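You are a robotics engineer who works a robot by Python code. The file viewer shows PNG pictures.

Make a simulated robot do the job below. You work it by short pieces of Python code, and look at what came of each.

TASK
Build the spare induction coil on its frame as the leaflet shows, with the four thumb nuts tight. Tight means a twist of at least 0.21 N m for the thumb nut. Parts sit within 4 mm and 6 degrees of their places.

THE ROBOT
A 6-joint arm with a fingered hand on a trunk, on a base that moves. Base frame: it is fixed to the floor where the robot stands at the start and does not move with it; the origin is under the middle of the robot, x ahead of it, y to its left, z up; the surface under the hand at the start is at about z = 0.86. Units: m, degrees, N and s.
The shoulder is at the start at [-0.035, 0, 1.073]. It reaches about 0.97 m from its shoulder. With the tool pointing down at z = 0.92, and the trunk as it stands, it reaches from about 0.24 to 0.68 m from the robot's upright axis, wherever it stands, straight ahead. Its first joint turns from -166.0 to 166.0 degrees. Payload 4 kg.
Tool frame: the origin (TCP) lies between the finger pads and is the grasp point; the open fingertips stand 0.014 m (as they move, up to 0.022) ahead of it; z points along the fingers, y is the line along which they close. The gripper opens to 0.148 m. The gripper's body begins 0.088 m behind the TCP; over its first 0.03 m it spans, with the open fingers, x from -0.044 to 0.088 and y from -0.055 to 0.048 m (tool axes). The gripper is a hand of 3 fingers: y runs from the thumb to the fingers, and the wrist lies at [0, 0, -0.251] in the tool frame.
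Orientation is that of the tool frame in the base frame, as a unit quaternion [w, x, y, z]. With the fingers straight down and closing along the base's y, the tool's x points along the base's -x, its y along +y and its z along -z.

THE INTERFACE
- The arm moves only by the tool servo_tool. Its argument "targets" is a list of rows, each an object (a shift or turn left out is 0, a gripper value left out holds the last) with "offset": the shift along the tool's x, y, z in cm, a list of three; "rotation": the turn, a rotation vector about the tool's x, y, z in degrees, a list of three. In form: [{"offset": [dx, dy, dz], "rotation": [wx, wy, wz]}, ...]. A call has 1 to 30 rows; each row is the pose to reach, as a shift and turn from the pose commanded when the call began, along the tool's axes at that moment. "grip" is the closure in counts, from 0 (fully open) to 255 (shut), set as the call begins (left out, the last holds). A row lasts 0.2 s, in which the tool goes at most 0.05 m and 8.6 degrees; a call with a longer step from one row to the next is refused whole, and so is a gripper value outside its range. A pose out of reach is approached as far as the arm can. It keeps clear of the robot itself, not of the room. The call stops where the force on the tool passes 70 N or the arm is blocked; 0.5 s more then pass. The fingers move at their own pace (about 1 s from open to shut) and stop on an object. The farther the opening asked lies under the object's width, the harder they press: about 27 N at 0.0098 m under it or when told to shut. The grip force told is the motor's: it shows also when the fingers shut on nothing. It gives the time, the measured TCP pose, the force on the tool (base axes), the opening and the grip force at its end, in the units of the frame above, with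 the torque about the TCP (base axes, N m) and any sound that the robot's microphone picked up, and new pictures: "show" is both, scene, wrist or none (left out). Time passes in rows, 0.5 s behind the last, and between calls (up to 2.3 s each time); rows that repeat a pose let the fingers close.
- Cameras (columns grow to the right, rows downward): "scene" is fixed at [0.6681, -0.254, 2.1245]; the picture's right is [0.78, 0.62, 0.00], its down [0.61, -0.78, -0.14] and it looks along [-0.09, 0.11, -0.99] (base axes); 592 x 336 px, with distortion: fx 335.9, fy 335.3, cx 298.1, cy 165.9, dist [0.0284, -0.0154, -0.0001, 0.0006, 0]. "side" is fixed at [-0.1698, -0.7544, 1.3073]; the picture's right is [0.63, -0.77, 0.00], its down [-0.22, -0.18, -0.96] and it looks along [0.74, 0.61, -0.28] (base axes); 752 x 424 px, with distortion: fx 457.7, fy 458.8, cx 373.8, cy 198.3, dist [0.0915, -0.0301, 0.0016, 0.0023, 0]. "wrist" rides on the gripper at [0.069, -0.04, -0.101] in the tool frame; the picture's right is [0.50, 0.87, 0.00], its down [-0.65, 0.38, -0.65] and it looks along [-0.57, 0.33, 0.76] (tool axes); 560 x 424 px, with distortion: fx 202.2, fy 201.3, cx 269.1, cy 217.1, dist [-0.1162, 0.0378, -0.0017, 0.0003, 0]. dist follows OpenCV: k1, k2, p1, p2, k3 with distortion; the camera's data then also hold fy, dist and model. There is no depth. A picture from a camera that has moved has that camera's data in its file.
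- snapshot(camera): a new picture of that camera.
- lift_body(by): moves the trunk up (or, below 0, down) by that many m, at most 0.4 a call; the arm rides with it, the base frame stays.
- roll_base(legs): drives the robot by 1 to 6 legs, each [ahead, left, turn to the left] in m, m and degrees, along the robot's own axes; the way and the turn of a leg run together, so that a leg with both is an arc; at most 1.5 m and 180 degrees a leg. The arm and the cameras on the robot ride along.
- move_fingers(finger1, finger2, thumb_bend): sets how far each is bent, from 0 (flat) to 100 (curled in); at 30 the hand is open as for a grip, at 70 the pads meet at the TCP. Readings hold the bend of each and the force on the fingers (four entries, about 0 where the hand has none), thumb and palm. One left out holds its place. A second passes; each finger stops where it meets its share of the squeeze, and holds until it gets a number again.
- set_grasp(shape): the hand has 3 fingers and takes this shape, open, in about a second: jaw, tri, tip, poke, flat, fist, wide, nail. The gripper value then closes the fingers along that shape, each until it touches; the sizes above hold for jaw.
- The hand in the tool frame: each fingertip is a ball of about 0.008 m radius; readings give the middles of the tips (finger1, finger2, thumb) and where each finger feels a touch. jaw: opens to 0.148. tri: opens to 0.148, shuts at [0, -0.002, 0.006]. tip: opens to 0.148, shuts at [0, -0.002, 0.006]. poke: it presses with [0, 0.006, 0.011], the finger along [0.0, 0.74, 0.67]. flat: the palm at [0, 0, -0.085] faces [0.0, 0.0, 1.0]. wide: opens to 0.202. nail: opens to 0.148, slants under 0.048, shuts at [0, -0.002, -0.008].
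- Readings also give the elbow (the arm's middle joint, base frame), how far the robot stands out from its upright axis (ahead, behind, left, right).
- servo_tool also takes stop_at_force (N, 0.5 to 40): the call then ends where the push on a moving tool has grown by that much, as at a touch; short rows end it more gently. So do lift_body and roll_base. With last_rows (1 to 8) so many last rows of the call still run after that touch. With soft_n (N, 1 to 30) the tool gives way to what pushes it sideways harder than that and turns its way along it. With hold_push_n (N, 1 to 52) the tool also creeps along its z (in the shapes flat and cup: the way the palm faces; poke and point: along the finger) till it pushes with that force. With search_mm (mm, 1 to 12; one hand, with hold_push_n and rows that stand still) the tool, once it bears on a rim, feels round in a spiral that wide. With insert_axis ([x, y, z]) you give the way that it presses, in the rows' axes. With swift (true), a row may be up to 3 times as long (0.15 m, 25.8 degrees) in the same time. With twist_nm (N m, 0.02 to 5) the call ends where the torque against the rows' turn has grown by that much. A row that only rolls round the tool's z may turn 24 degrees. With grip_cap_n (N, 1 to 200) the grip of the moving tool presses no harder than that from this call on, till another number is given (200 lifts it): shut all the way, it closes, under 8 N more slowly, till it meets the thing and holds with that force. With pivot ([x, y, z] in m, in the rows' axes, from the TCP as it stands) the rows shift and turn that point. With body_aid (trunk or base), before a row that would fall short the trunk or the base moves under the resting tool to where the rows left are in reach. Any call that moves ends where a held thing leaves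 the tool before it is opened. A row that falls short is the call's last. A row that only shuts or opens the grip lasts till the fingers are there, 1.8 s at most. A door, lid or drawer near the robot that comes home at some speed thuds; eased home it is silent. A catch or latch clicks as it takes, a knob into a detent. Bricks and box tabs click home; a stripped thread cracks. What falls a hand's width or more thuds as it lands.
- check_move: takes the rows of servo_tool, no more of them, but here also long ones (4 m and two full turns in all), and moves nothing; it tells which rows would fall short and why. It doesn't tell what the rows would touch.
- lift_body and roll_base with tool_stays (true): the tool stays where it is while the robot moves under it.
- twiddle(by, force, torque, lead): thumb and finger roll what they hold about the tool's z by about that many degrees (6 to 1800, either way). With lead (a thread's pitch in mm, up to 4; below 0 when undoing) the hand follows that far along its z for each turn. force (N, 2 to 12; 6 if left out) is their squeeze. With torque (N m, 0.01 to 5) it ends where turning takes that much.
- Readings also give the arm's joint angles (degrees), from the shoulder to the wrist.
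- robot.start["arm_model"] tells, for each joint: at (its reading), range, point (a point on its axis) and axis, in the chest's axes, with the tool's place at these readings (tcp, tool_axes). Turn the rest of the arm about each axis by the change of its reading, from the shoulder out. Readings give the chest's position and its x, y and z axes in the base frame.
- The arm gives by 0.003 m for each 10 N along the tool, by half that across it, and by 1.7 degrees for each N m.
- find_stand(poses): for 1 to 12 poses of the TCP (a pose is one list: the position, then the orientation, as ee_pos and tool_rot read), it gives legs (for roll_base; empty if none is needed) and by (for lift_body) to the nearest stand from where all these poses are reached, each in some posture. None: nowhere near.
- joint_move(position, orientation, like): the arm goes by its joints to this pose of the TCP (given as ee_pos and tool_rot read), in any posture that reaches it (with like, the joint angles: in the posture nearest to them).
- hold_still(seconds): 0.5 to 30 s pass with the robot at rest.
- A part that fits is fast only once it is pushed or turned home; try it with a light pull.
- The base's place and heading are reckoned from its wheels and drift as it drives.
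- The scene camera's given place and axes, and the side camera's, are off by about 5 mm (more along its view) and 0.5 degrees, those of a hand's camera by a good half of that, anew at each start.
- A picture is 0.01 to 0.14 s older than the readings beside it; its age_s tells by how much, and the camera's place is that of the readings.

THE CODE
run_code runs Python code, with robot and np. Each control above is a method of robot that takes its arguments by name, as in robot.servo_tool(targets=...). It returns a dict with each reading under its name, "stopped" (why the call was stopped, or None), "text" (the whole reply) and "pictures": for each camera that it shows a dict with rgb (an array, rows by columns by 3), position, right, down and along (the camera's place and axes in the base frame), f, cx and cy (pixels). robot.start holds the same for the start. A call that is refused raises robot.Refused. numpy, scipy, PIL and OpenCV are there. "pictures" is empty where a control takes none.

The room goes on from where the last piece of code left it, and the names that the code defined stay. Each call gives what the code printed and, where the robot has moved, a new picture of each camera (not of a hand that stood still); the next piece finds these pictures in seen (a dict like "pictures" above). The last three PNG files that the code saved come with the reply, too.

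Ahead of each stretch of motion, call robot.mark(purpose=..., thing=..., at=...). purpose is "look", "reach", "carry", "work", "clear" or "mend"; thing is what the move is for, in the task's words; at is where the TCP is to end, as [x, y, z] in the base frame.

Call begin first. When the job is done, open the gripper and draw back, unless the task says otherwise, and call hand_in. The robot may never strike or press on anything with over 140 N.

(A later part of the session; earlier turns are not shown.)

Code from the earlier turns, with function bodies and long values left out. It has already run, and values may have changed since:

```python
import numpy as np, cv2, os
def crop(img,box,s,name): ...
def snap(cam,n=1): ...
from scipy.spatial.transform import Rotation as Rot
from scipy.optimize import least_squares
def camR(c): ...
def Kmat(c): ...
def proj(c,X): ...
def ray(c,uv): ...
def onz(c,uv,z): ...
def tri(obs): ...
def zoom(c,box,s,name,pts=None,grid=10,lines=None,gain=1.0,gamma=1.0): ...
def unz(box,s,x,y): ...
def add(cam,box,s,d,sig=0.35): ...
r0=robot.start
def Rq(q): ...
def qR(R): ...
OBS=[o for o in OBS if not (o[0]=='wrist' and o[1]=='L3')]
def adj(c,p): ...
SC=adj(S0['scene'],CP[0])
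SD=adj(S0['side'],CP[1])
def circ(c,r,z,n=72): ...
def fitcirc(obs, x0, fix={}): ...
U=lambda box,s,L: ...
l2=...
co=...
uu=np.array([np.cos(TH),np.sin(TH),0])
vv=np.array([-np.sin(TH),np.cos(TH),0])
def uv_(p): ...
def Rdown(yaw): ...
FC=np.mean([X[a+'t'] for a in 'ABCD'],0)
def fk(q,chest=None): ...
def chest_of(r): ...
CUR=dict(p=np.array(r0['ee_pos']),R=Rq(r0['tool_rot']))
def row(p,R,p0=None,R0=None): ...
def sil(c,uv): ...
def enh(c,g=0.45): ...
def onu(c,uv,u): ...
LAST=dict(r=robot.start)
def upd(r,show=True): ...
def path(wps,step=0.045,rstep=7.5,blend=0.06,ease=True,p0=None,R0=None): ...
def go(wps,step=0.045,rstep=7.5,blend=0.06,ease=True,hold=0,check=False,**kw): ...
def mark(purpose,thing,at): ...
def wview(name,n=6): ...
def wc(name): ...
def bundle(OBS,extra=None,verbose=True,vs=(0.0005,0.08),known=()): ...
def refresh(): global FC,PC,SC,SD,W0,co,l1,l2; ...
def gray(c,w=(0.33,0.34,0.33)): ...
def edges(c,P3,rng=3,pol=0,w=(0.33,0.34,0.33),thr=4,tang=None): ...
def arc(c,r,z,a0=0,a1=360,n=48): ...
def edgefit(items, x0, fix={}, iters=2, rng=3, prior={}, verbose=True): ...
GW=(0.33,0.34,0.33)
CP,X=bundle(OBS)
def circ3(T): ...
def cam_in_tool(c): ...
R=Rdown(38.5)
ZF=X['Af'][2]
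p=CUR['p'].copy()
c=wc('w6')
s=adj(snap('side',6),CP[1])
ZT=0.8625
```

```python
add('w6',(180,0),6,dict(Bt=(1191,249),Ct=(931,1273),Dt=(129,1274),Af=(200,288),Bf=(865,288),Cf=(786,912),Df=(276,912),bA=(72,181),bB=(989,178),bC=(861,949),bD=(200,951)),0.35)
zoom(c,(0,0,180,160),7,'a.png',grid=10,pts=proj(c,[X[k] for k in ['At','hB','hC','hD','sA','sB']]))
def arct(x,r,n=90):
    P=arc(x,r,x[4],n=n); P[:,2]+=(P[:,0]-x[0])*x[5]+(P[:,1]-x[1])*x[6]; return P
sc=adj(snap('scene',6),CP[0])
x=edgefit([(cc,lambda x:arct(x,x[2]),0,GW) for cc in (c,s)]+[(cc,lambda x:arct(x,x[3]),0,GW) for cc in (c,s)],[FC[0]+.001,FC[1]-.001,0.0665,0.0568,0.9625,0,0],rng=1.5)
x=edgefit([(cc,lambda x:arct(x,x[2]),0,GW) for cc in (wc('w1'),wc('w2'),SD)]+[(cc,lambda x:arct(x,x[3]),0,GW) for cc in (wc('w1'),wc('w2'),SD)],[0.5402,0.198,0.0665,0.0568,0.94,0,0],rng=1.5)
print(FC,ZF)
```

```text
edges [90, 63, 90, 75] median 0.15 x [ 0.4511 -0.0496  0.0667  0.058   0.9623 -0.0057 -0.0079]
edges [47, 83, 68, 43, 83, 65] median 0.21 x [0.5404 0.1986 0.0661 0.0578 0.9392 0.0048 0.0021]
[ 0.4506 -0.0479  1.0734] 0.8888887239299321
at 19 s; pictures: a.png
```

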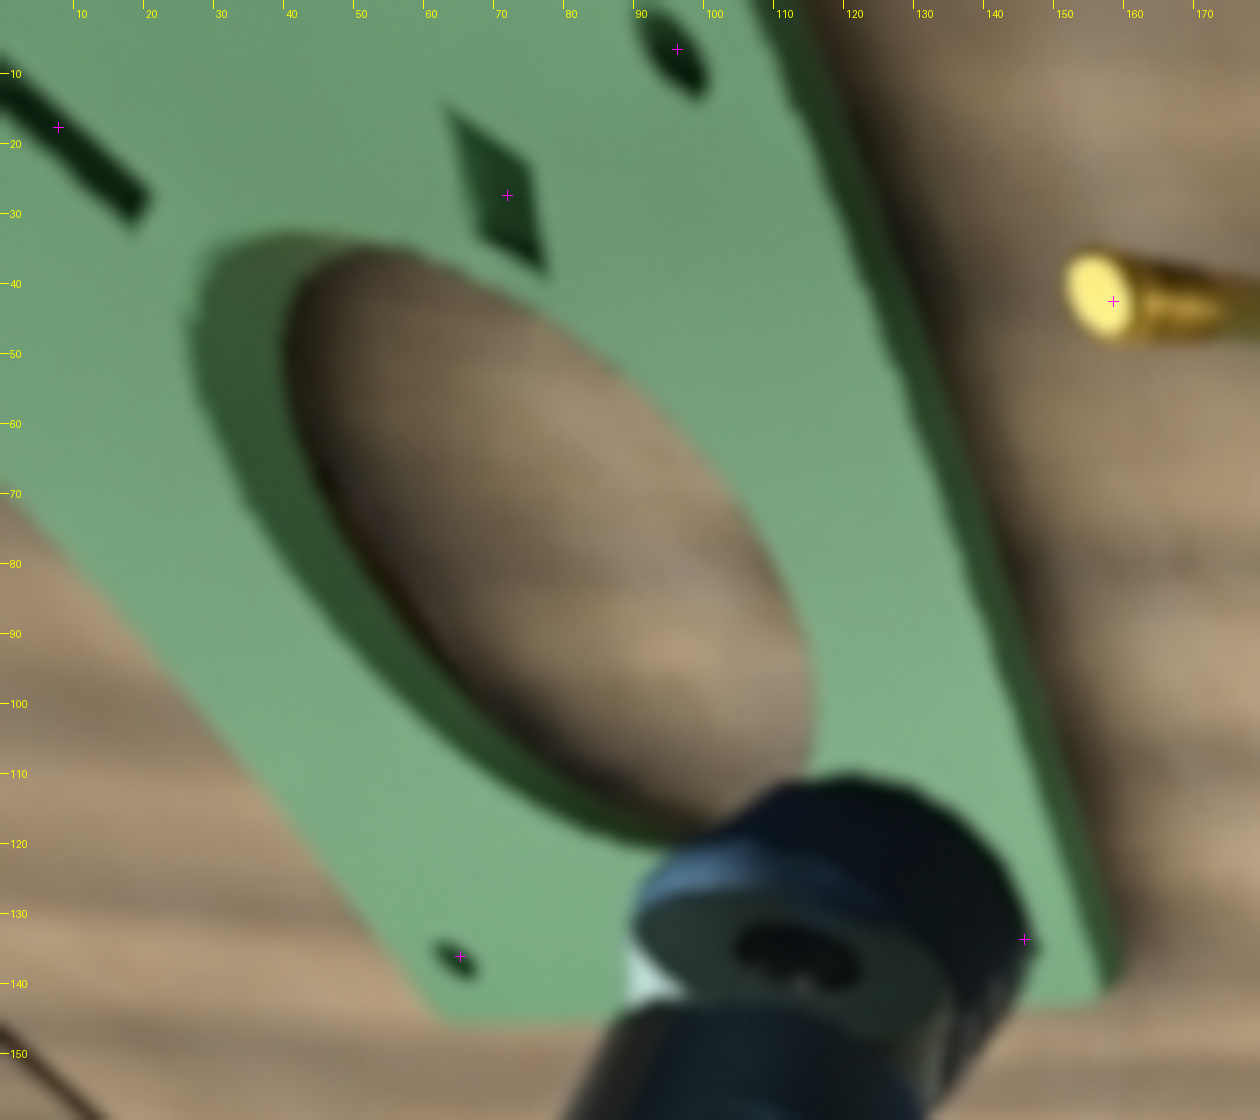

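```python
add('w6',(0,0),7,dict(At=(1100,295),hB=(672,52),hD=(455,959),sB=(505,192)),0.35)
CP,X=bundle(OBS,vs=(0.0006,0.1)); refresh(); ZF=X['Af'][2]
import re
def probe(x,z):
    t=robot.check_move(targets=[row([x,0,z],Rdown(38.5))])['text'].split('\n')[0]
    if t.startswith('every'): return 0.0
    m=re.search(r'trunk moved by (-?[\d.]+) m',t)
    return float(m.group(1)) if m else None
for z in (0.75,0.88,0.95,1.0,1.05,1.1):
    print(z,[(round(x,3),probe(x,z)) for x in np.arange(0.64,0.735,0.01)])
```

```text
cost 39.77185706792683 321 {'scene': np.float64(0.17), 'side': np.float64(0.23), 'wrist': np.float64(0.31), 'w1': np.float64(0.27), 'w2': np.float64(0.43), 'w6': np.float64(0.17)}
[[ 3.1405 -4.158  -7.7277 -0.4421 -0.0067 -0.2925]
 [ 2.1379  4.0112 -9.01   -0.0992  0.1424 -0.0939]
 [ 1.6716  2.7819  5.4536 -0.0236 -0.0348  0.047 ]]
['wrist', 'w1', 'w2', 'w6']
[[ 0.2499  0.0244 -0.0791  0.0252 -0.0263 -0.007 ]
 [-0.1103  0.3135 -0.3452  0.0301  0.0254  0.0179]
 [-0.0926  0.1349 -0.2875 -0.0114 -0.0367  0.0204]
 [ 0.0489 -0.334   1.0535 -0.0473  0.0336 -0.0262]]
Af [ 0.3439 -0.094   0.8888] [1.7 1.5 3.1]
At [ 0.3438 -0.0943  1.0738] [1.7 1.5 3. ]
Ct [ 0.5575 -0.0011  1.0737] [1.6 1.5 3. ]
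L1 [ 0.7928 -0.0234  1.1255] [2.2 1.8 3.3]
L2 [0.6469 0.0118 0.8633] [1.8 1.6 3.3]
L3 [ 0.6951 -0.434   1.1255] [1.6 1.5 3.2]
L4 [ 0.5485 -0.3987  0.8642] [1.6 1.4 3.3]
hA [ 0.1925 -0.3695  0.8925] [1.9 1.6 3.1]
hC [ 0.406  -0.2764  0.8926] [1.6 1.3 3.1]
lb [0.8213 0.1859 0.8656] [2.2 2.  3.6]
lt [0.8204 0.1853 0.9952] [2.1 1.9 3.3]
n1 [0.795  0.3898 0.8749] [2.5 2.8 3.2]
n2 [ 0.6432 -0.4845  0.875 ] [1.7 1.4 3.2]
n3 [ 0.6302 -0.5707  0.875 ] [1.7 1.5 3.2]
n4 [ 0.8216 -0.3641  0.8749] [1.7 1.5 3.2]
l1 [0.54   0.1981 0.0623 0.9391] [-0.2  -0.06  0.17 -0.04 -0.08 -0.13  0.27 -0.32  0.29 -0.18  0.23  0.36 -0.17  0.34 -0.52]
l2 [0.6227 0.3921 0.0619 0.9394] [ 0.25  0.04  0.11 -0.11 -0.08 -0.29 -0.07  0.21 -0.42 -0.08]
co [0.9503 0.1813 0.0747 0.9952] [ 0.07 -0.08  0.08 -0.08 -0.  ]
FC [ 0.4505 -0.0476  1.0738] PC [ 0.2993 -0.3229  0.8925]
0.75 [(np.float64(0.64), 0.0), (np.float64(0.65), 0.0), (np.float64(0.66), 0.0), (np.float64(0.67), 0.0), (np.float64(0.68), 0.0), (np.float64(0.69), 0.05), (np.float64(0.7), None), (np.float64(0.71), None), (np.float64(0.72), None), (np.float64(0.73), None)]
0.88 [(np.float64(0.64), 0.0), (np.float64(0.65), 0.0), (np.float64(0.66), 0.0), (np.float64(0.67), 0.0), (np.float64(0.68), 0.0), (np.float64(0.69), 0.05), (np.float64(0.7), 0.05), (np.float64(0.71), None), (np.float64(0.72), None), (np.float64(0.73), None)]
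0.95 [(np.float64(0.64), 0.0), (np.float64(0.65), 0.0), (np.float64(0.66), 0.0), (np.float64(0.67), 0.0), (np.float64(0.68), 0.0), (np.float64(0.69), 0.05), (np.float64(0.7), None), (np.float64(0.71), None), (np.float64(0.72), None), (np.float64(0.73), None)]
1.0 [(np.float64(0.64), 0.0), (np.float64(0.65), 0.0), (np.float64(0.66), 0.0), (np.float64(0.67), 0.0), (np.float64(0.68), 0.05), (np.float64(0.69), 0.05), (np.float64(0.7), None), (np.float64(0.71), None), (np.float64(0.72), None), (np.float64(0.73), None)]
1.05 [(np.float64(0.64), 0.0), (np.float64(0.65), 0.0), (np.float64(0.66), 0.05), (np.float64(0.67), 0.05), (np.float64(0.68), 0.05), (np.float64(0.69), None), (np.float64(0.7), None), (np.float64(0.71), None), (np.float64(0.72), None), (np.float64(0.73), None)]
1.1 [(np.float64(0.64), 0.05), (np.float64(0.65), 0.05), (np.float64(0.66), 0.05), (np.float64(0.67), None), (np.float64(0.68), None), (np.float64(0.69), None), (np.float64(0.7), None), (np.float64(0.71), None), (np.float64(0.72), None), (np.float64(0.73), None)]
at 19 s; pictures: scene, wrist, side
```

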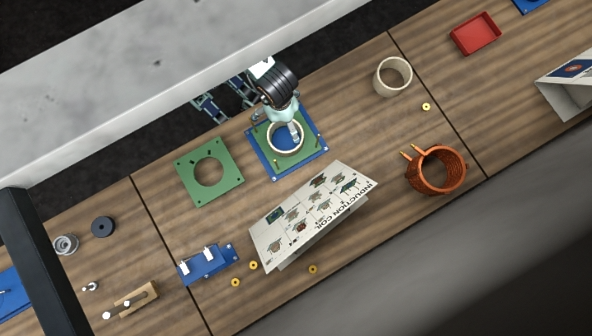

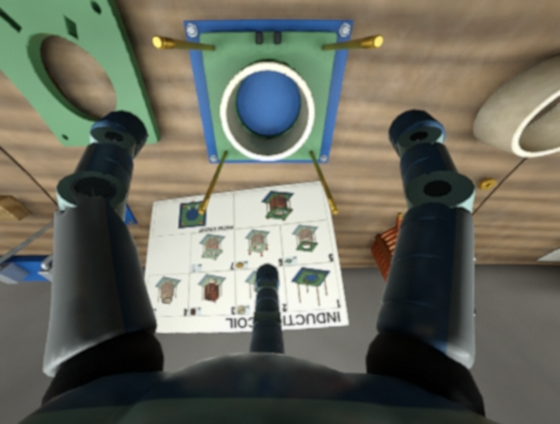

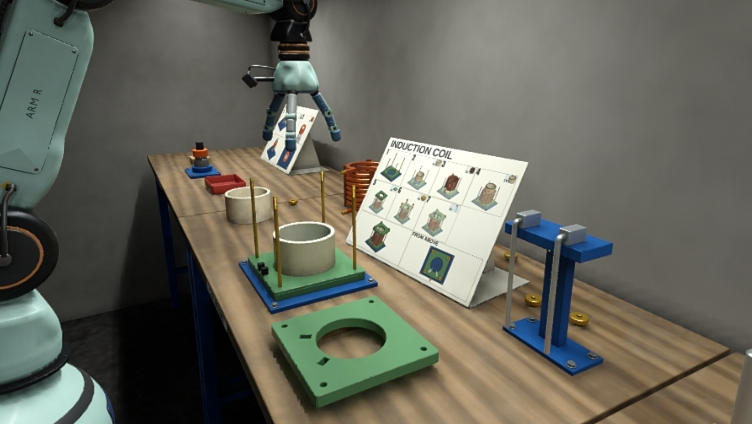

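```python
mark('reach','coil',[co[0],co[1],0.985])
r=upd(robot.lift_body(by=0.085)); print(r['text'])
s=adj(snap('side',4),CP[1])
zoom(s,(0,150,280,424),4,'a.png',grid=20,gamma=0.7)
```

```text
t 20.1 p [0.4491, -0.0467, 1.2497] yaw 38.46 z-axis [ 0.0019 -0.0053 -1.    ] F [0.1, -0.3, 0.4] T [0.01, -0.04, -0.03] w 0.1481 gf 0.2 stop None
   q [6.0, 7.5, 0.0, 86.9, 0.3, 80.8, -44.5] bend [30.0, 30.0, 30.0] ff [0.0, 0.0, 0.0, 0.0, 0.0, 0.0]
time: 20.1
ee_pos: [0.4491, -0.0467, 1.2497]
tool_rot: [0.002, 0.435, 0.901, -0.002]
ft_force: [0.1, -0.3, 0.4]
torque: [0.01, -0.04, -0.03]
width: 0.1481
finger_force: 0.2
shape: jaw
bend: [30.0, 30.0, 30.0]
finger forces: [0.0, 0.0, 0.0, 0.0, 0.0, 0.0]
fingertips: [[0.0704, 0.0406, 0.0057], [-0.0714, 0.0404, 0.0066], [-0.0001, -0.0825, 0.0056]]
joint angles: [6.0, 7.5, 0.0, 86.9, 0.3, 80.8, -44.5]
elbow: [0.1066, -0.0096, 1.5175]
trunk travel left (down, up): [-0.31, 0.007]
robot x, y, heading: [-0.0033, -0.001, 0.1]
stands out: [0.536, 0.26, 0.357, 0.26]
chest position: [-0.0435, -0.0, 1.1635]
chest axes: [[0.9965, 0.0, -0.0841], [0.0, 1.0, -0.0001], [0.0841, 0.0001, 0.9965]]
at 20 s; pictures: scene, wrist, side, a.png
```

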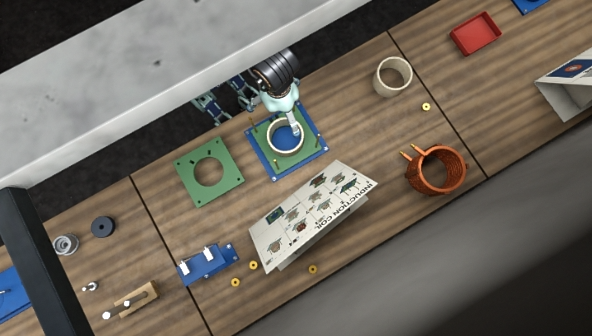

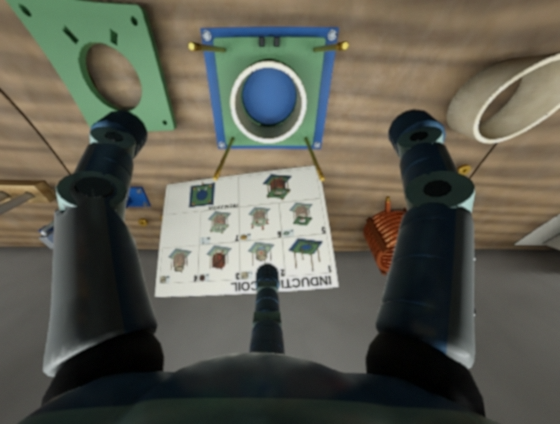

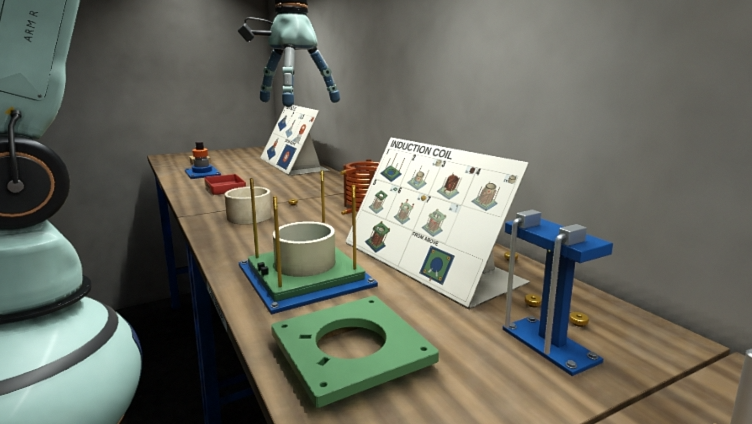

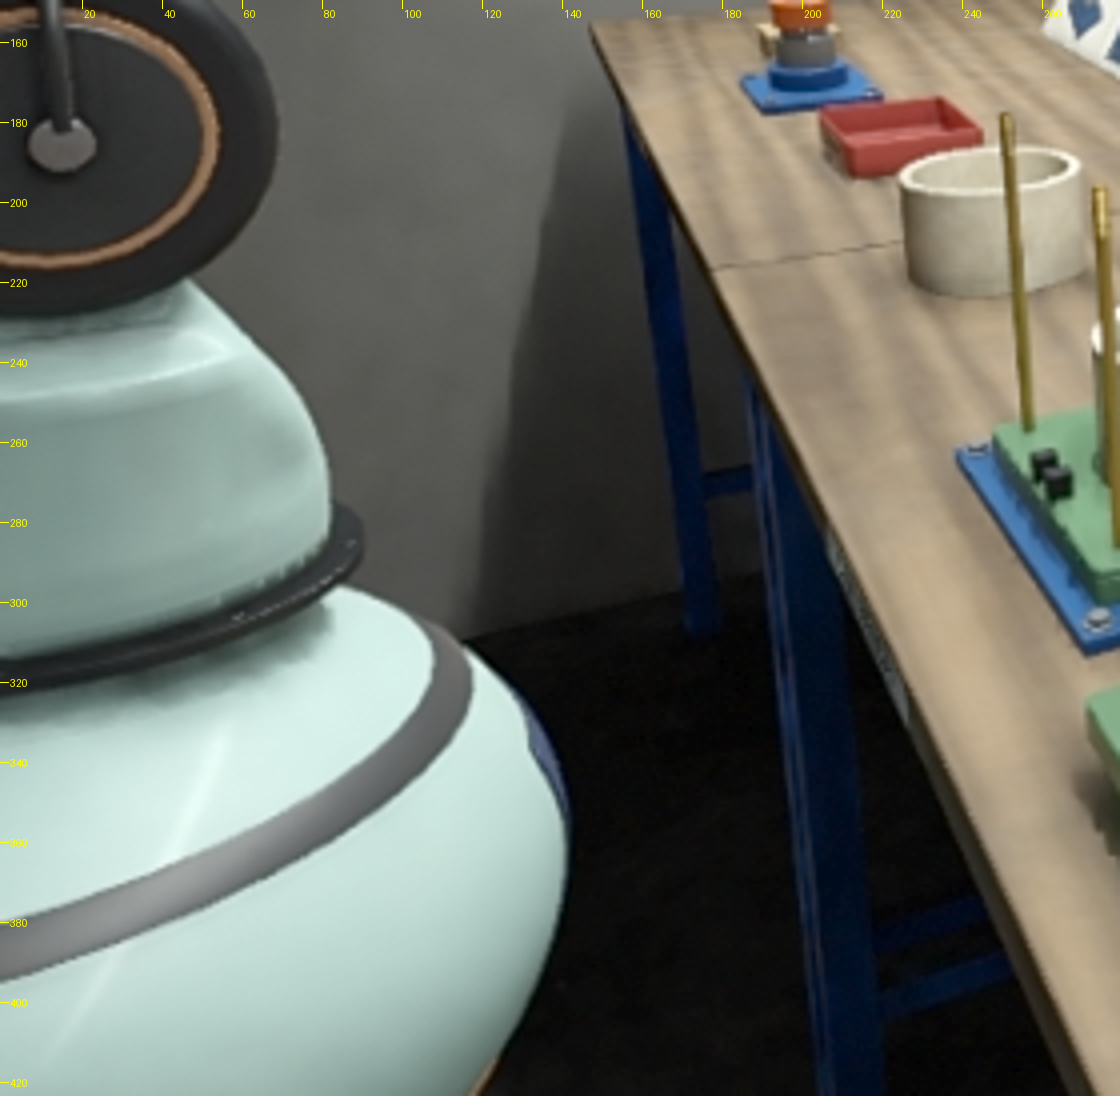

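```python
cp_,cR_=chest_of(LAST['r']); a0=cp_+cR_@[0.03,0,0]; ad=cR_[:,2]
for uv in [(141.5,350),(142,362),(138,385),(130,403),(118,422),(128,320),(90,285)]:
    q=sil(SD,uv); print(uv,q,uv_(q[0]))
print(chest_of(r0)[0],a0)
sc=snap('scene',12)
zoom(enh(sc,0.6),(90,0,330,160),6,'b.png',grid=20)
c=wview('w7')
```

```text
(141.5, 350) (array([ 0.094, -0.058,  0.867]), np.float64(0.144)) [ 0.1087 -0.0195]
(142, 362) (array([ 0.093, -0.058,  0.846]), np.float64(0.144)) [ 0.1078 -0.0199]
(138, 385) (array([ 0.084, -0.054,  0.807]), np.float64(0.138)) [ 0.0979 -0.0195]
(130, 403) (array([ 0.071, -0.047,  0.779]), np.float64(0.125)) [ 0.0833 -0.0177]
(118, 422) (array([ 0.053, -0.038,  0.751]), np.float64(0.108)) [ 0.0632 -0.0159]
(128, 320) (array([ 0.085, -0.048,  0.921]), np.float64(0.128)) [ 0.0967 -0.0135]
(90, 285) (array([ 0.05 , -0.027,  0.989]), np.float64(0.082)) [ 0.0564 -0.0068]
[-0.0637 -0.0003  1.0775] [-0.0136  0.      1.161 ]
at 20 s; pictures: b.png
```

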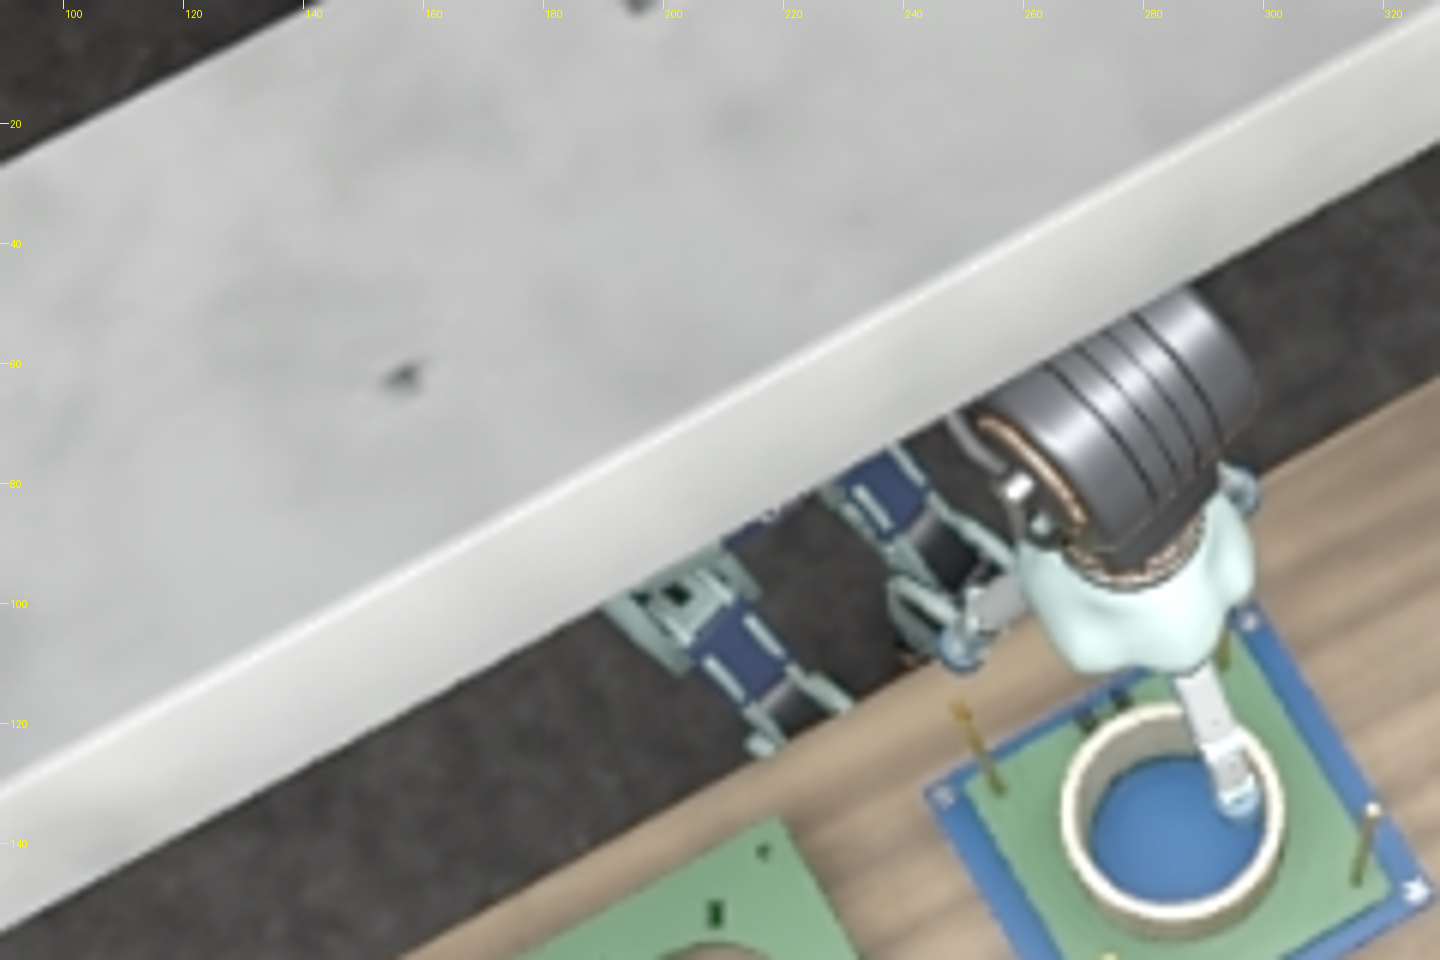

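```python
mark('reach','coil',[co[0],co[1],0.985])
r=upd(robot.lift_body(by=-0.115)); print(r['chest position'],r['chest axes'],r['stands out'],r['robot x, y, heading'])
s=adj(snap('side',4),CP[1])
zoom(s,(0,150,280,424),4,'a.png',grid=20,gamma=0.7)
c=wview('w8')
```

```text
t 22.1 p [0.4518, -0.0455, 1.1369] yaw 38.46 z-axis [ 0.  0. -1.] F [-0.6, 0.0, 0.8] T [0.0, 0.01, -0.01] w 0.1481 gf 0.1 stop None
   q [6.3, 6.1, 0.0, 80.6, 1.3, 82.9, -44.8] bend [30.0, 30.0, 30.0] ff [0.0, 0.1, 0.0, 0.0, 0.0, 0.0]
[-0.0665, -0.0011, 1.0492] [[0.9835, 0.0, -0.181], [0.0, 1.0, 0.0], [0.181, 0.0, 0.9835]] [0.539, 0.31, 0.357, 0.26] [-0.0032, -0.001, 0.1]
at 22 s; pictures: scene, wrist, side, a.png
```

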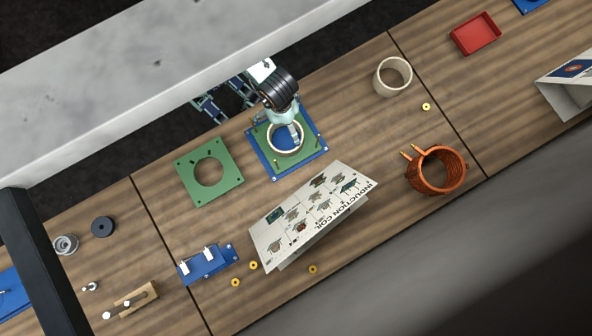

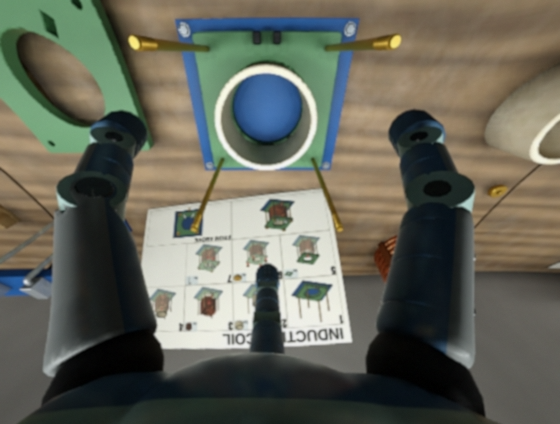

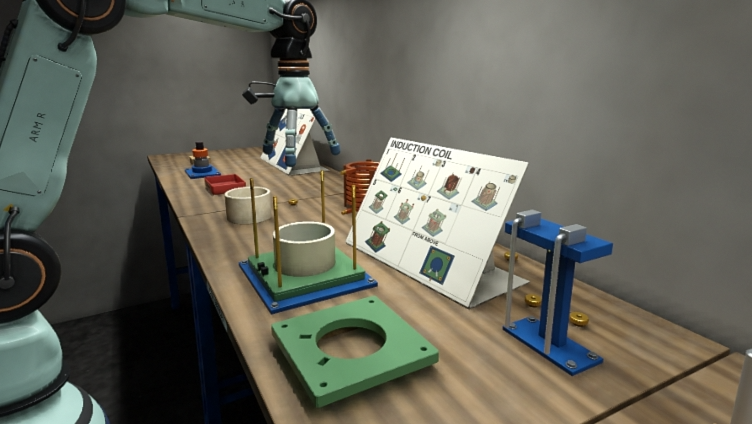

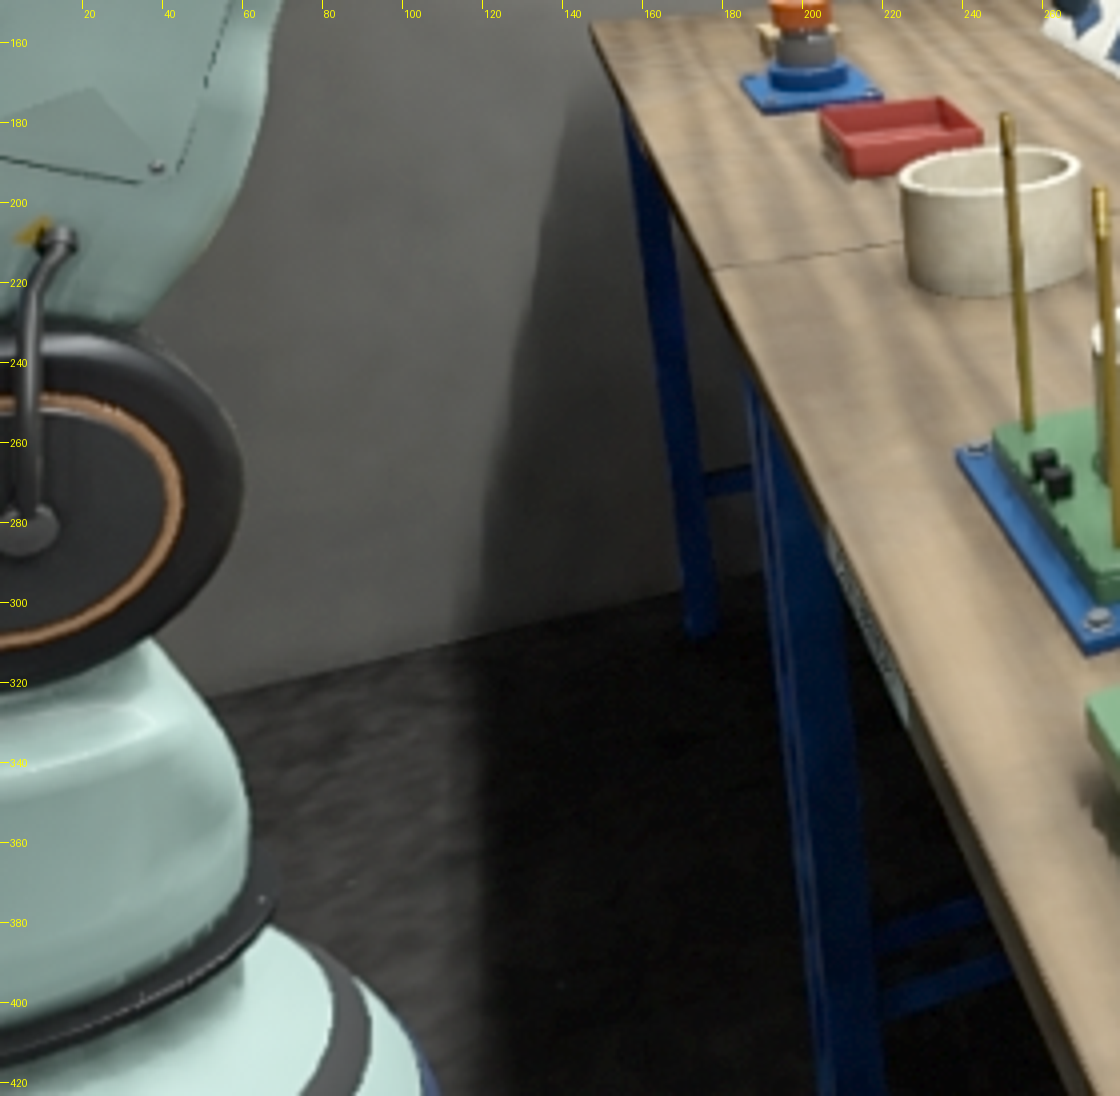

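```python
cp_,cR_=chest_of(LAST['r']); a0=cp_+cR_@[0.03,0,0]; ad=cR_[:,2]
for uv in [(68,372),(70,381),(86,389),(98,402),(109,422)]:
    q=sil(SD,uv); print(uv,q,uv_(q[0]))
tg=0.178*uu+0.375*vv; x0,y0,h0=LAST['r']['robot x, y, heading']
leg=[float(tg[0]-x0),float(tg[1]-y0),0]; print(leg)
r=upd(robot.roll_base(legs=[leg])); print(r['chest position'],r['chest axes'],r['stands out'],r['robot x, y, heading'])
c=wview('w9'); c=wc('w9')
zoom(c,(0,0,560,424),2.6,'a.png',grid=20,lines=[proj(c,circ(l2,l2[2]+d,l2[3])) for d in (-.0035,.0035)]+[proj(c,circ(co,co[2],co[3]))],pts=proj(c,[X[k] for k in ['Af','Bf','Cf','Df','Bt','Ct','bA','bB','bC','bD','L2','L1','n1','lb','lt']]))
```

```text
(68, 372) (array([ 0.004, -0.026,  0.866]), np.float64(0.077)) [ 0.0133 -0.0227]
(70, 381) (array([ 0.004, -0.028,  0.852]), np.float64(0.08)) [ 0.014  -0.0246]
(86, 389) (array([ 0.019, -0.037,  0.833]), np.float64(0.1)) [ 0.0312 -0.0275]
(98, 402) (array([ 0.029, -0.045,  0.807]), np.float64(0.116)) [ 0.0435 -0.0312]
(109, 422) (array([ 0.036, -0.054,  0.771]), np.float64(0.132)) [ 0.0533 -0.037 ]
[0.3062522871224118, 0.2846693696363343, 0]
t 25.5 p [0.7568, 0.2449, 1.1357] yaw 38.66 z-axis [-0.0001  0.0045 -1.    ] F [0.4, -0.2, 0.1] T [0.0, 0.0, -0.01] w 0.1481 gf 0.1 stop None
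   q [6.4, 6.2, 0.0, 80.6, 1.3, 82.8, -44.9] bend [30.0, 30.0, 30.0] ff [0.0, 0.1, 0.0, 0.0, 0.0, 0.0]
[0.2393, 0.2898, 1.0486] [[0.9835, 0.0016, -0.1809], [-0.0017, 1.0, -0.0002], [0.1809, 0.0005, 0.9835]] [0.539, 0.31, 0.358, 0.26] [0.3042, 0.2858, 0.2]
at 25 s; pictures: scene, wrist, side, a.png
```

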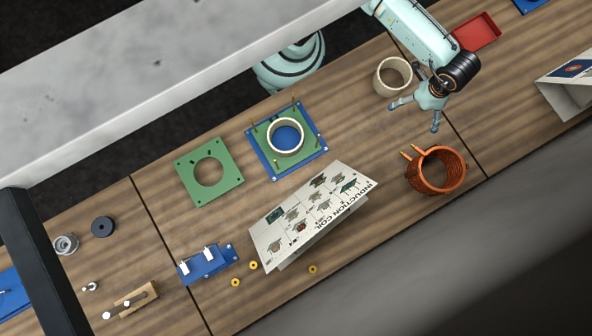

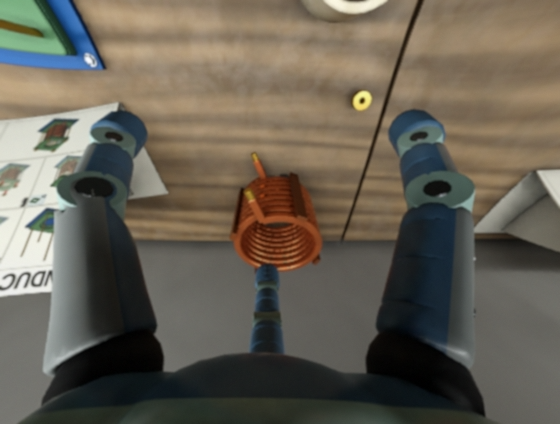

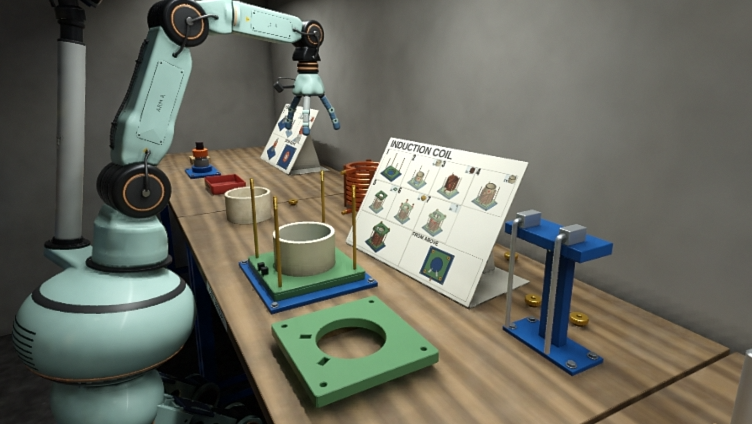

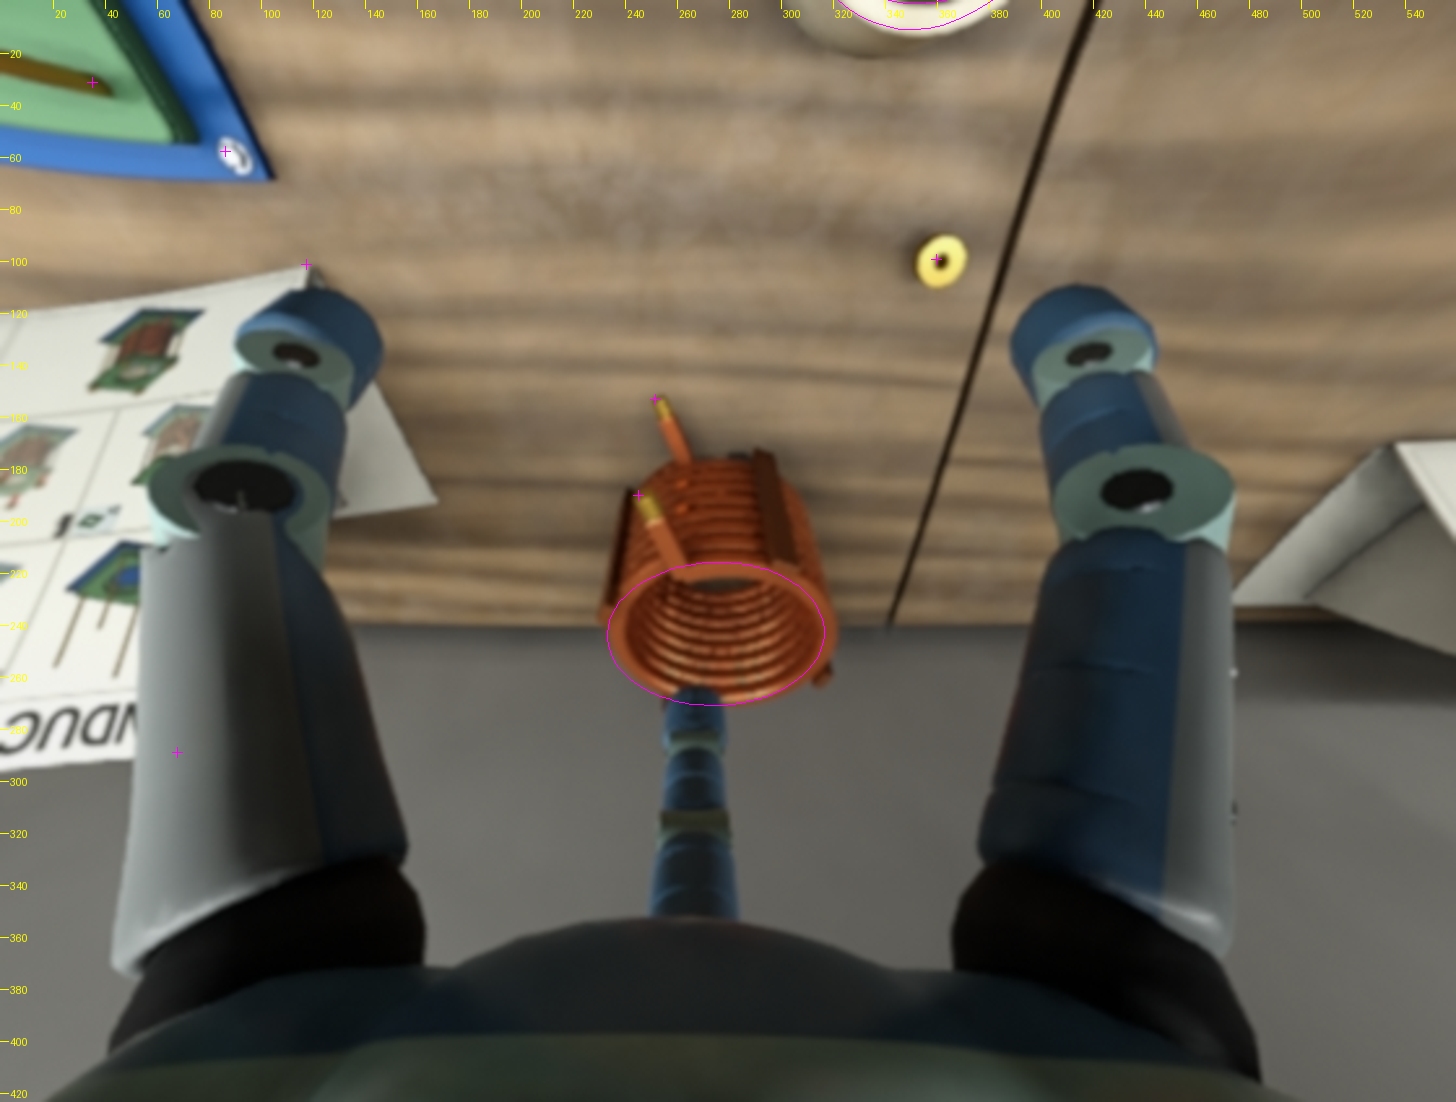

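```python
DR=np.zeros(3); DC=np.array([0.30,0.285,0])
def Rz(a): return Rot.from_rotvec([0,0,a]).as_matrix()
def w2r(p,d=None):   # world -> reckoned
    d=DR if d is None else d; return (np.asarray(p,float)-DC)@Rz(d[2]).T+DC+[d[0],d[1],0]
def r2w(p,d=None):
    d=DR if d is None else d; return (np.asarray(p,float)-DC-[d[0],d[1],0])@Rz(d[2])+DC
def camw(c,d=None):
    d=DR if d is None else d; q=dict(c); q['position']=r2w(c['position'],d)
    for k in ('right','down','along'): q[k]=np.asarray(c[k])@Rz(d[2])
    return q
def register(obs,d0=None,sth=0.4):
    d0=DR if d0 is None else d0
    def res(d): return np.r_[np.concatenate([(proj(camw(wc(v),d),P)[0]-uv)/s for v,P,uv,s in obs]),(d[2]-d0[2])/np.radians(sth)]
    s=least_squares(res,d0,x_scale=0.001,loss='soft_l1'); sd=np.sqrt(np.diag(np.linalg.inv(s.jac.T@s.jac)))
    print('drift mm',s.x[:2]*1000,'deg',np.degrees(s.x[2]),'sd',sd[:2]*1000,np.degrees(sd[2]),'res',np.round(s.fun,1)); return s.x
def ob(v,box,s,d,sig=0.5): return [(v,X[k] if isinstance(k,str) else np.array(k),unz(box,s,*p),sig) for k,p in d.items()]
REG=ob('w9',(0,0),2.6,dict(bC=(234,155),Cf=(102,87),n1=(941,261),lb=(659,401),lt=(644,497),L2=(313,265)),0.7)
DR=register(REG)
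c=camw(wc('w9'))
zoom(c,(215,135,335,285),8,'a.png',lines=[proj(c,circ(co,co[2]+d,co[3])) for d in (-0.005,0.005)],pts=proj(c,[X['lb'],X['lt']]))
lead=np.degrees(np.arctan2(X['lt'][1]-co[1],X['lt'][0]-co[0])); print('lead',lead,np.degrees(np.arctan2(X['lb'][1]-co[1],X['lb'][0]-co[0])))
for a,b,z in [((212,547),(345,636),X['lt'][2]),((103,620),(212,695),X['lb'][2])]:
    q=onz(SC,U((390,90),10,[a,b]),z); print(np.degrees(np.arctan2(*(q[0]-q[1])[[1,0]])),q)
for z in (1.03,1.015,0.99):
    print(z,robot.check_move(targets=[row(w2r([co[0],co[1],z]),Rdown(58))])['text'].split('\n')[0])
```

```text
drift mm [2.0928 2.5192] deg 0.00046585451676411704 sd [0.5952 1.121 ] 0.12995656092703792 res [-0.8 -0.5  0.1  0.1  0.2  0.2  0.6  0.1  0.3  0.  -0.4  0.8  0. ]
lead 178.2627394689803 177.9958698677628
-177.55432147530857 [[0.8204 0.1852 0.9952]
 [0.8741 0.1875 0.9952]]
-178.10970908749883 [[0.8214 0.1858 0.8656]
 [0.871  0.1875 0.8656]]
1.03 would fall short: row 1 (row 1: the arm is stretched; short by 0.011 m and 1.0 degrees; the last pose is in reach with the trunk moved by 0.05 m; with body_aid the robot looks for a place from which the rows are in reach)
1.015 would fall short: row 1 (row 1: the arm is stretched; short by 0.004 m and 0.0 degrees; the last pose is in reach with the trunk moved by 0.05 m; with body_aid the robot looks for a place from which the rows are in reach)
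0.99 every row is in reach
at 25 s; pictures: scene, wrist, side, a.png
```

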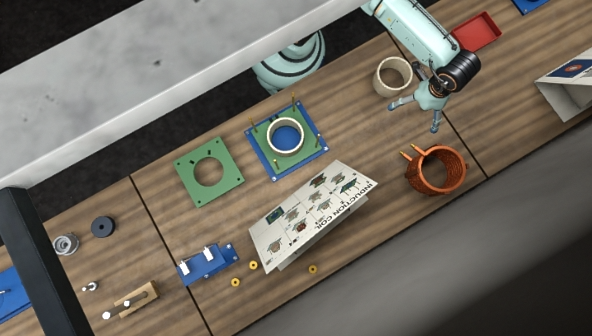

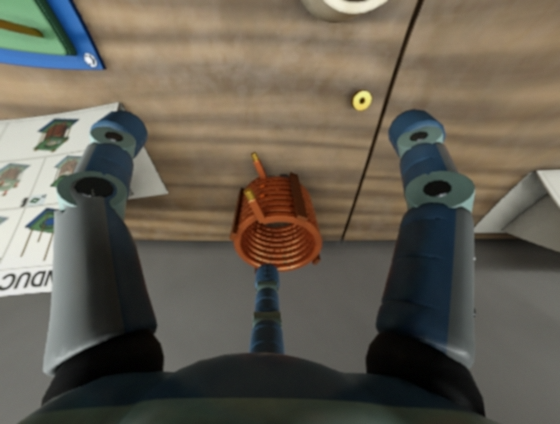

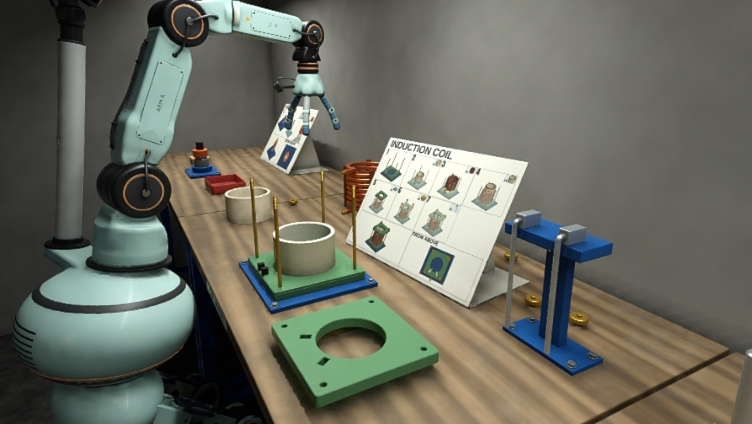

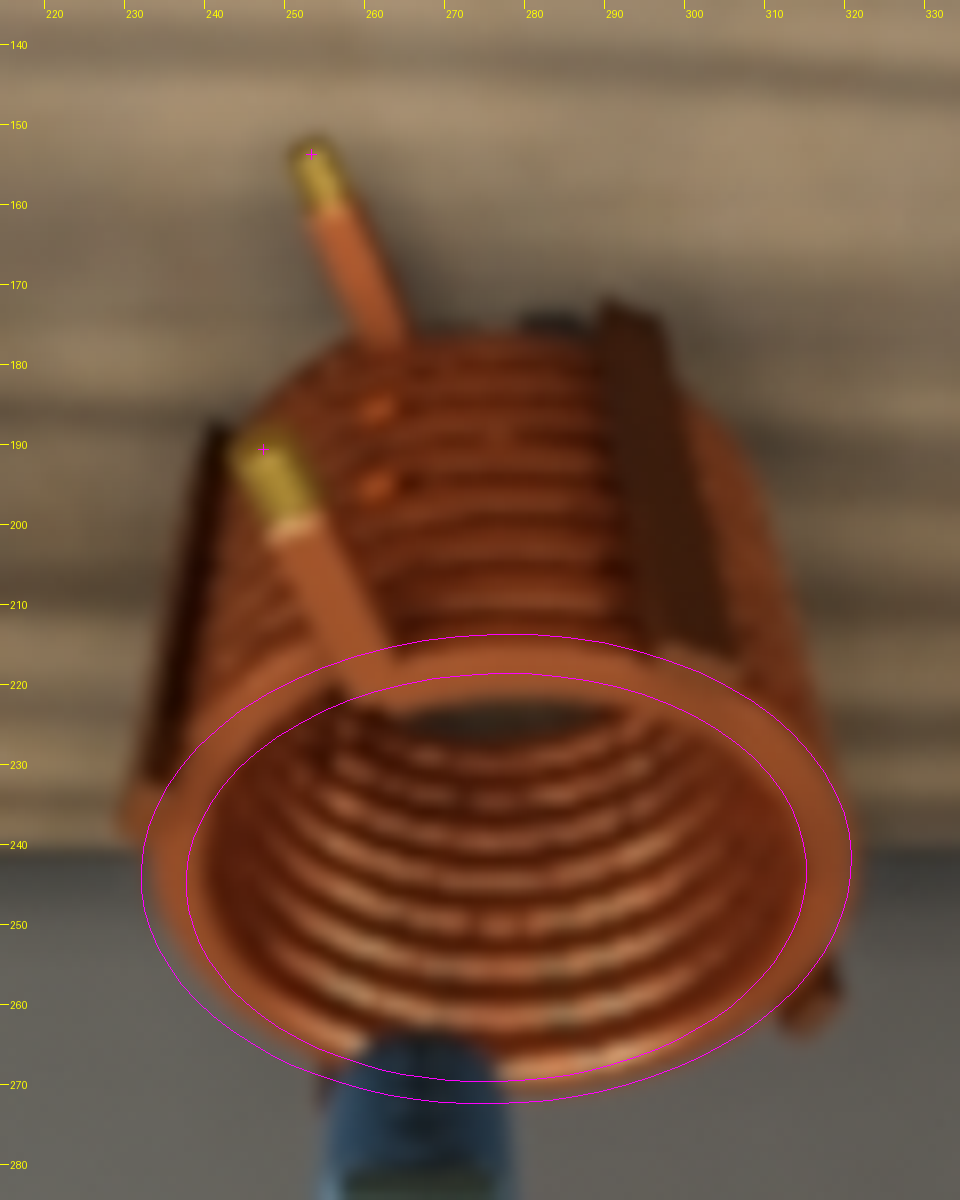

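```python
c=camw(wc('w9'))
B=[tri([(SC,unz((390,90),10,*a)),(c,unz((215,135),8,*b))]) for a,b in [((488,545),(690,648)),((773,762),(808,1008)),((285,803),(137,815))]]
for b in B: print(b)
def helix(x,dr=0,a0=5,a1=355,n=72,sg=1,dz=0):
    a=np.radians(np.linspace(a0,a1,n)); r=x[2]+dr
    return np.c_[x[0]+r*np.cos(x[4]+sg*a),x[1]+r*np.sin(x[4]+sg*a),x[3]-x[5]*a/(2*np.pi)+dz]
obs=[(SC,U((390,90),10,[(298,780),(525,572),(743,790),(525,1003),(420,598),(680,650),(680,935),(360,925)])),(c,U((215,135),8,[(505,672),(700,705),(838,860),(740,1025),(540,1072),(300,1012),(180,860),(250,720)]))]
for sg in (1,-1):
    def res(x):
        r=[]
        for cam,uv in obs:
            P=proj(cam,helix(x,0,0,360,721,sg))
            for p in uv:
                d=P-p; i=min(np.argmin((d**2).sum(1)),719); t=P[i+1]-P[i]; t/=np.linalg.norm(t); r.append(d[i][0]*t[1]-d[i][1]*t[0])
        r+=[(x[5]-0.0162)/1e-4,(x[3]-X['lt'][2])/0.002,(x[4]-np.arctan2(X['lt'][1]-x[1],X['lt'][0]-x[0])%(2*np.pi))/0.001]
        return np.array(r)
    s_=least_squares(res,[0.947,0.188,0.074,0.995,np.pi,0.0162],x_scale=0.001,diff_step=1e-4); print(sg,s_.cost,s_.x,np.degrees(s_.x[4]))
    if sg==1 or s_.cost<best[0]: best=(s_.cost,s_.x,sg)
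HX=best[1]; SG=best[2]
for b in B: print(np.linalg.norm(b[0][:2]-HX[:2]),np.degrees(np.arctan2(*(b[0][:2]-HX[:2])[::-1])))
```

```text
(array([0.8938, 0.2432, 0.9947]), [array([-0.28,  0.08]), array([0.52, 0.28])])
(array([1.0121, 0.2391, 0.9977]), [array([-0.06,  0.02]), array([0.09, 0.04])])
(array([0.8893, 0.1246, 1.0021]), [array([-0.23,  0.  ]), array([0.36, 0.27])])
1 44.29930706056332 [0.954  0.182  0.0734 0.9981 3.1169 0.0162] 178.5843963772566
-1 3.3815700611963706 [0.9536 0.1834 0.0738 0.9971 3.1278 0.0162] 179.20784970774358
0.08445247002091097 134.99635600468662
0.08077414387609674 43.56429012965927
0.0871401543433669 -137.49216703922744
at 25 s; pictures: none, as the robot has not moved
```

```python
CO=np.array([0.9525,0.183,0])
def tilt(R,deg,head):  # lean so that the fingers point toward heading 'head'
    h=np.radians(head); ax=np.array([np.sin(h),-np.cos(h),0]); return Rot.from_rotvec(ax*np.radians(deg)).as_matrix()@R
print(tilt(Rdown(59),4,-9)[:,2])
mark('reach','coil',w2r(CO+[0,0,0.987]))
r=upd(robot.set_grasp(shape='wide')); print(r['fingertips'])
wp=[(w2r(CO+[-0.06,0.012,1.075]),tilt(Rdown(54),3,-9)),(w2r(CO+[-0.002,0,1.025]),tilt(Rdown(59),5,-9))]
go(wp,check=True)
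go(wp,step=0.04,hold=1)
c=wview('w10'); c=camw(wc('w10'))
HX2=HX.copy(); HX2[:2]=CO[:2]
zoom(c,(0,0,560,424),2.6,'a.png',grid=20,lines=[proj(c,helix(HX2,d,sg=SG)) for d in (-.005,.005)],pts=proj(c,[X[k] for k in ['lb','lt','n1']]))
```

```text
[ 0.0689 -0.0109 -0.9976]
t 26.4 p [0.7567, 0.2449, 1.1357] yaw 38.66 z-axis [-0.0001  0.0045 -1.    ] F [-0.7, 0.0, -0.4] T [0.0, -0.01, -0.05] w 0.2016 gf 0.0 stop None
   q [6.4, 6.2, 0.0, 80.6, 1.3, 82.8, -44.9] bend [5.0, 5.0, 0.0] ff [0.0, 0.1, 0.0, 0.1, 0.1, 0.1]
[[0.0947, 0.0541, -0.0124], [-0.0948, 0.0552, -0.0121], [-0.0004, -0.1085, -0.0131]]
7 every row is in reach
fingertips at the last pose, as now bent (base frame): [[0.898, 0.281, 1.031], [1.06, 0.183, 1.047], [0.895, 0.091, 1.035]]
t 28.3 p [0.9505, 0.1837, 1.0216] yaw 58.83 z-axis [ 0.0863 -0.0179 -0.9961] F [0.0, -0.9, -0.2] T [0.0, 0.0, -0.02] w 0.2012 gf 0.1 stop None
   q [9.6, 43.5, 0.0, 36.1, 1.6, 85.1, -68.1] bend [6.0, 4.0, 0.0] ff [0.0, 0.1, 0.0, 0.0, 0.0, 0.1]
   >> joints allow a turn about the tool's z of: [240.0, -100.0]
at 28 s; pictures: scene, wrist, side, a.png
```

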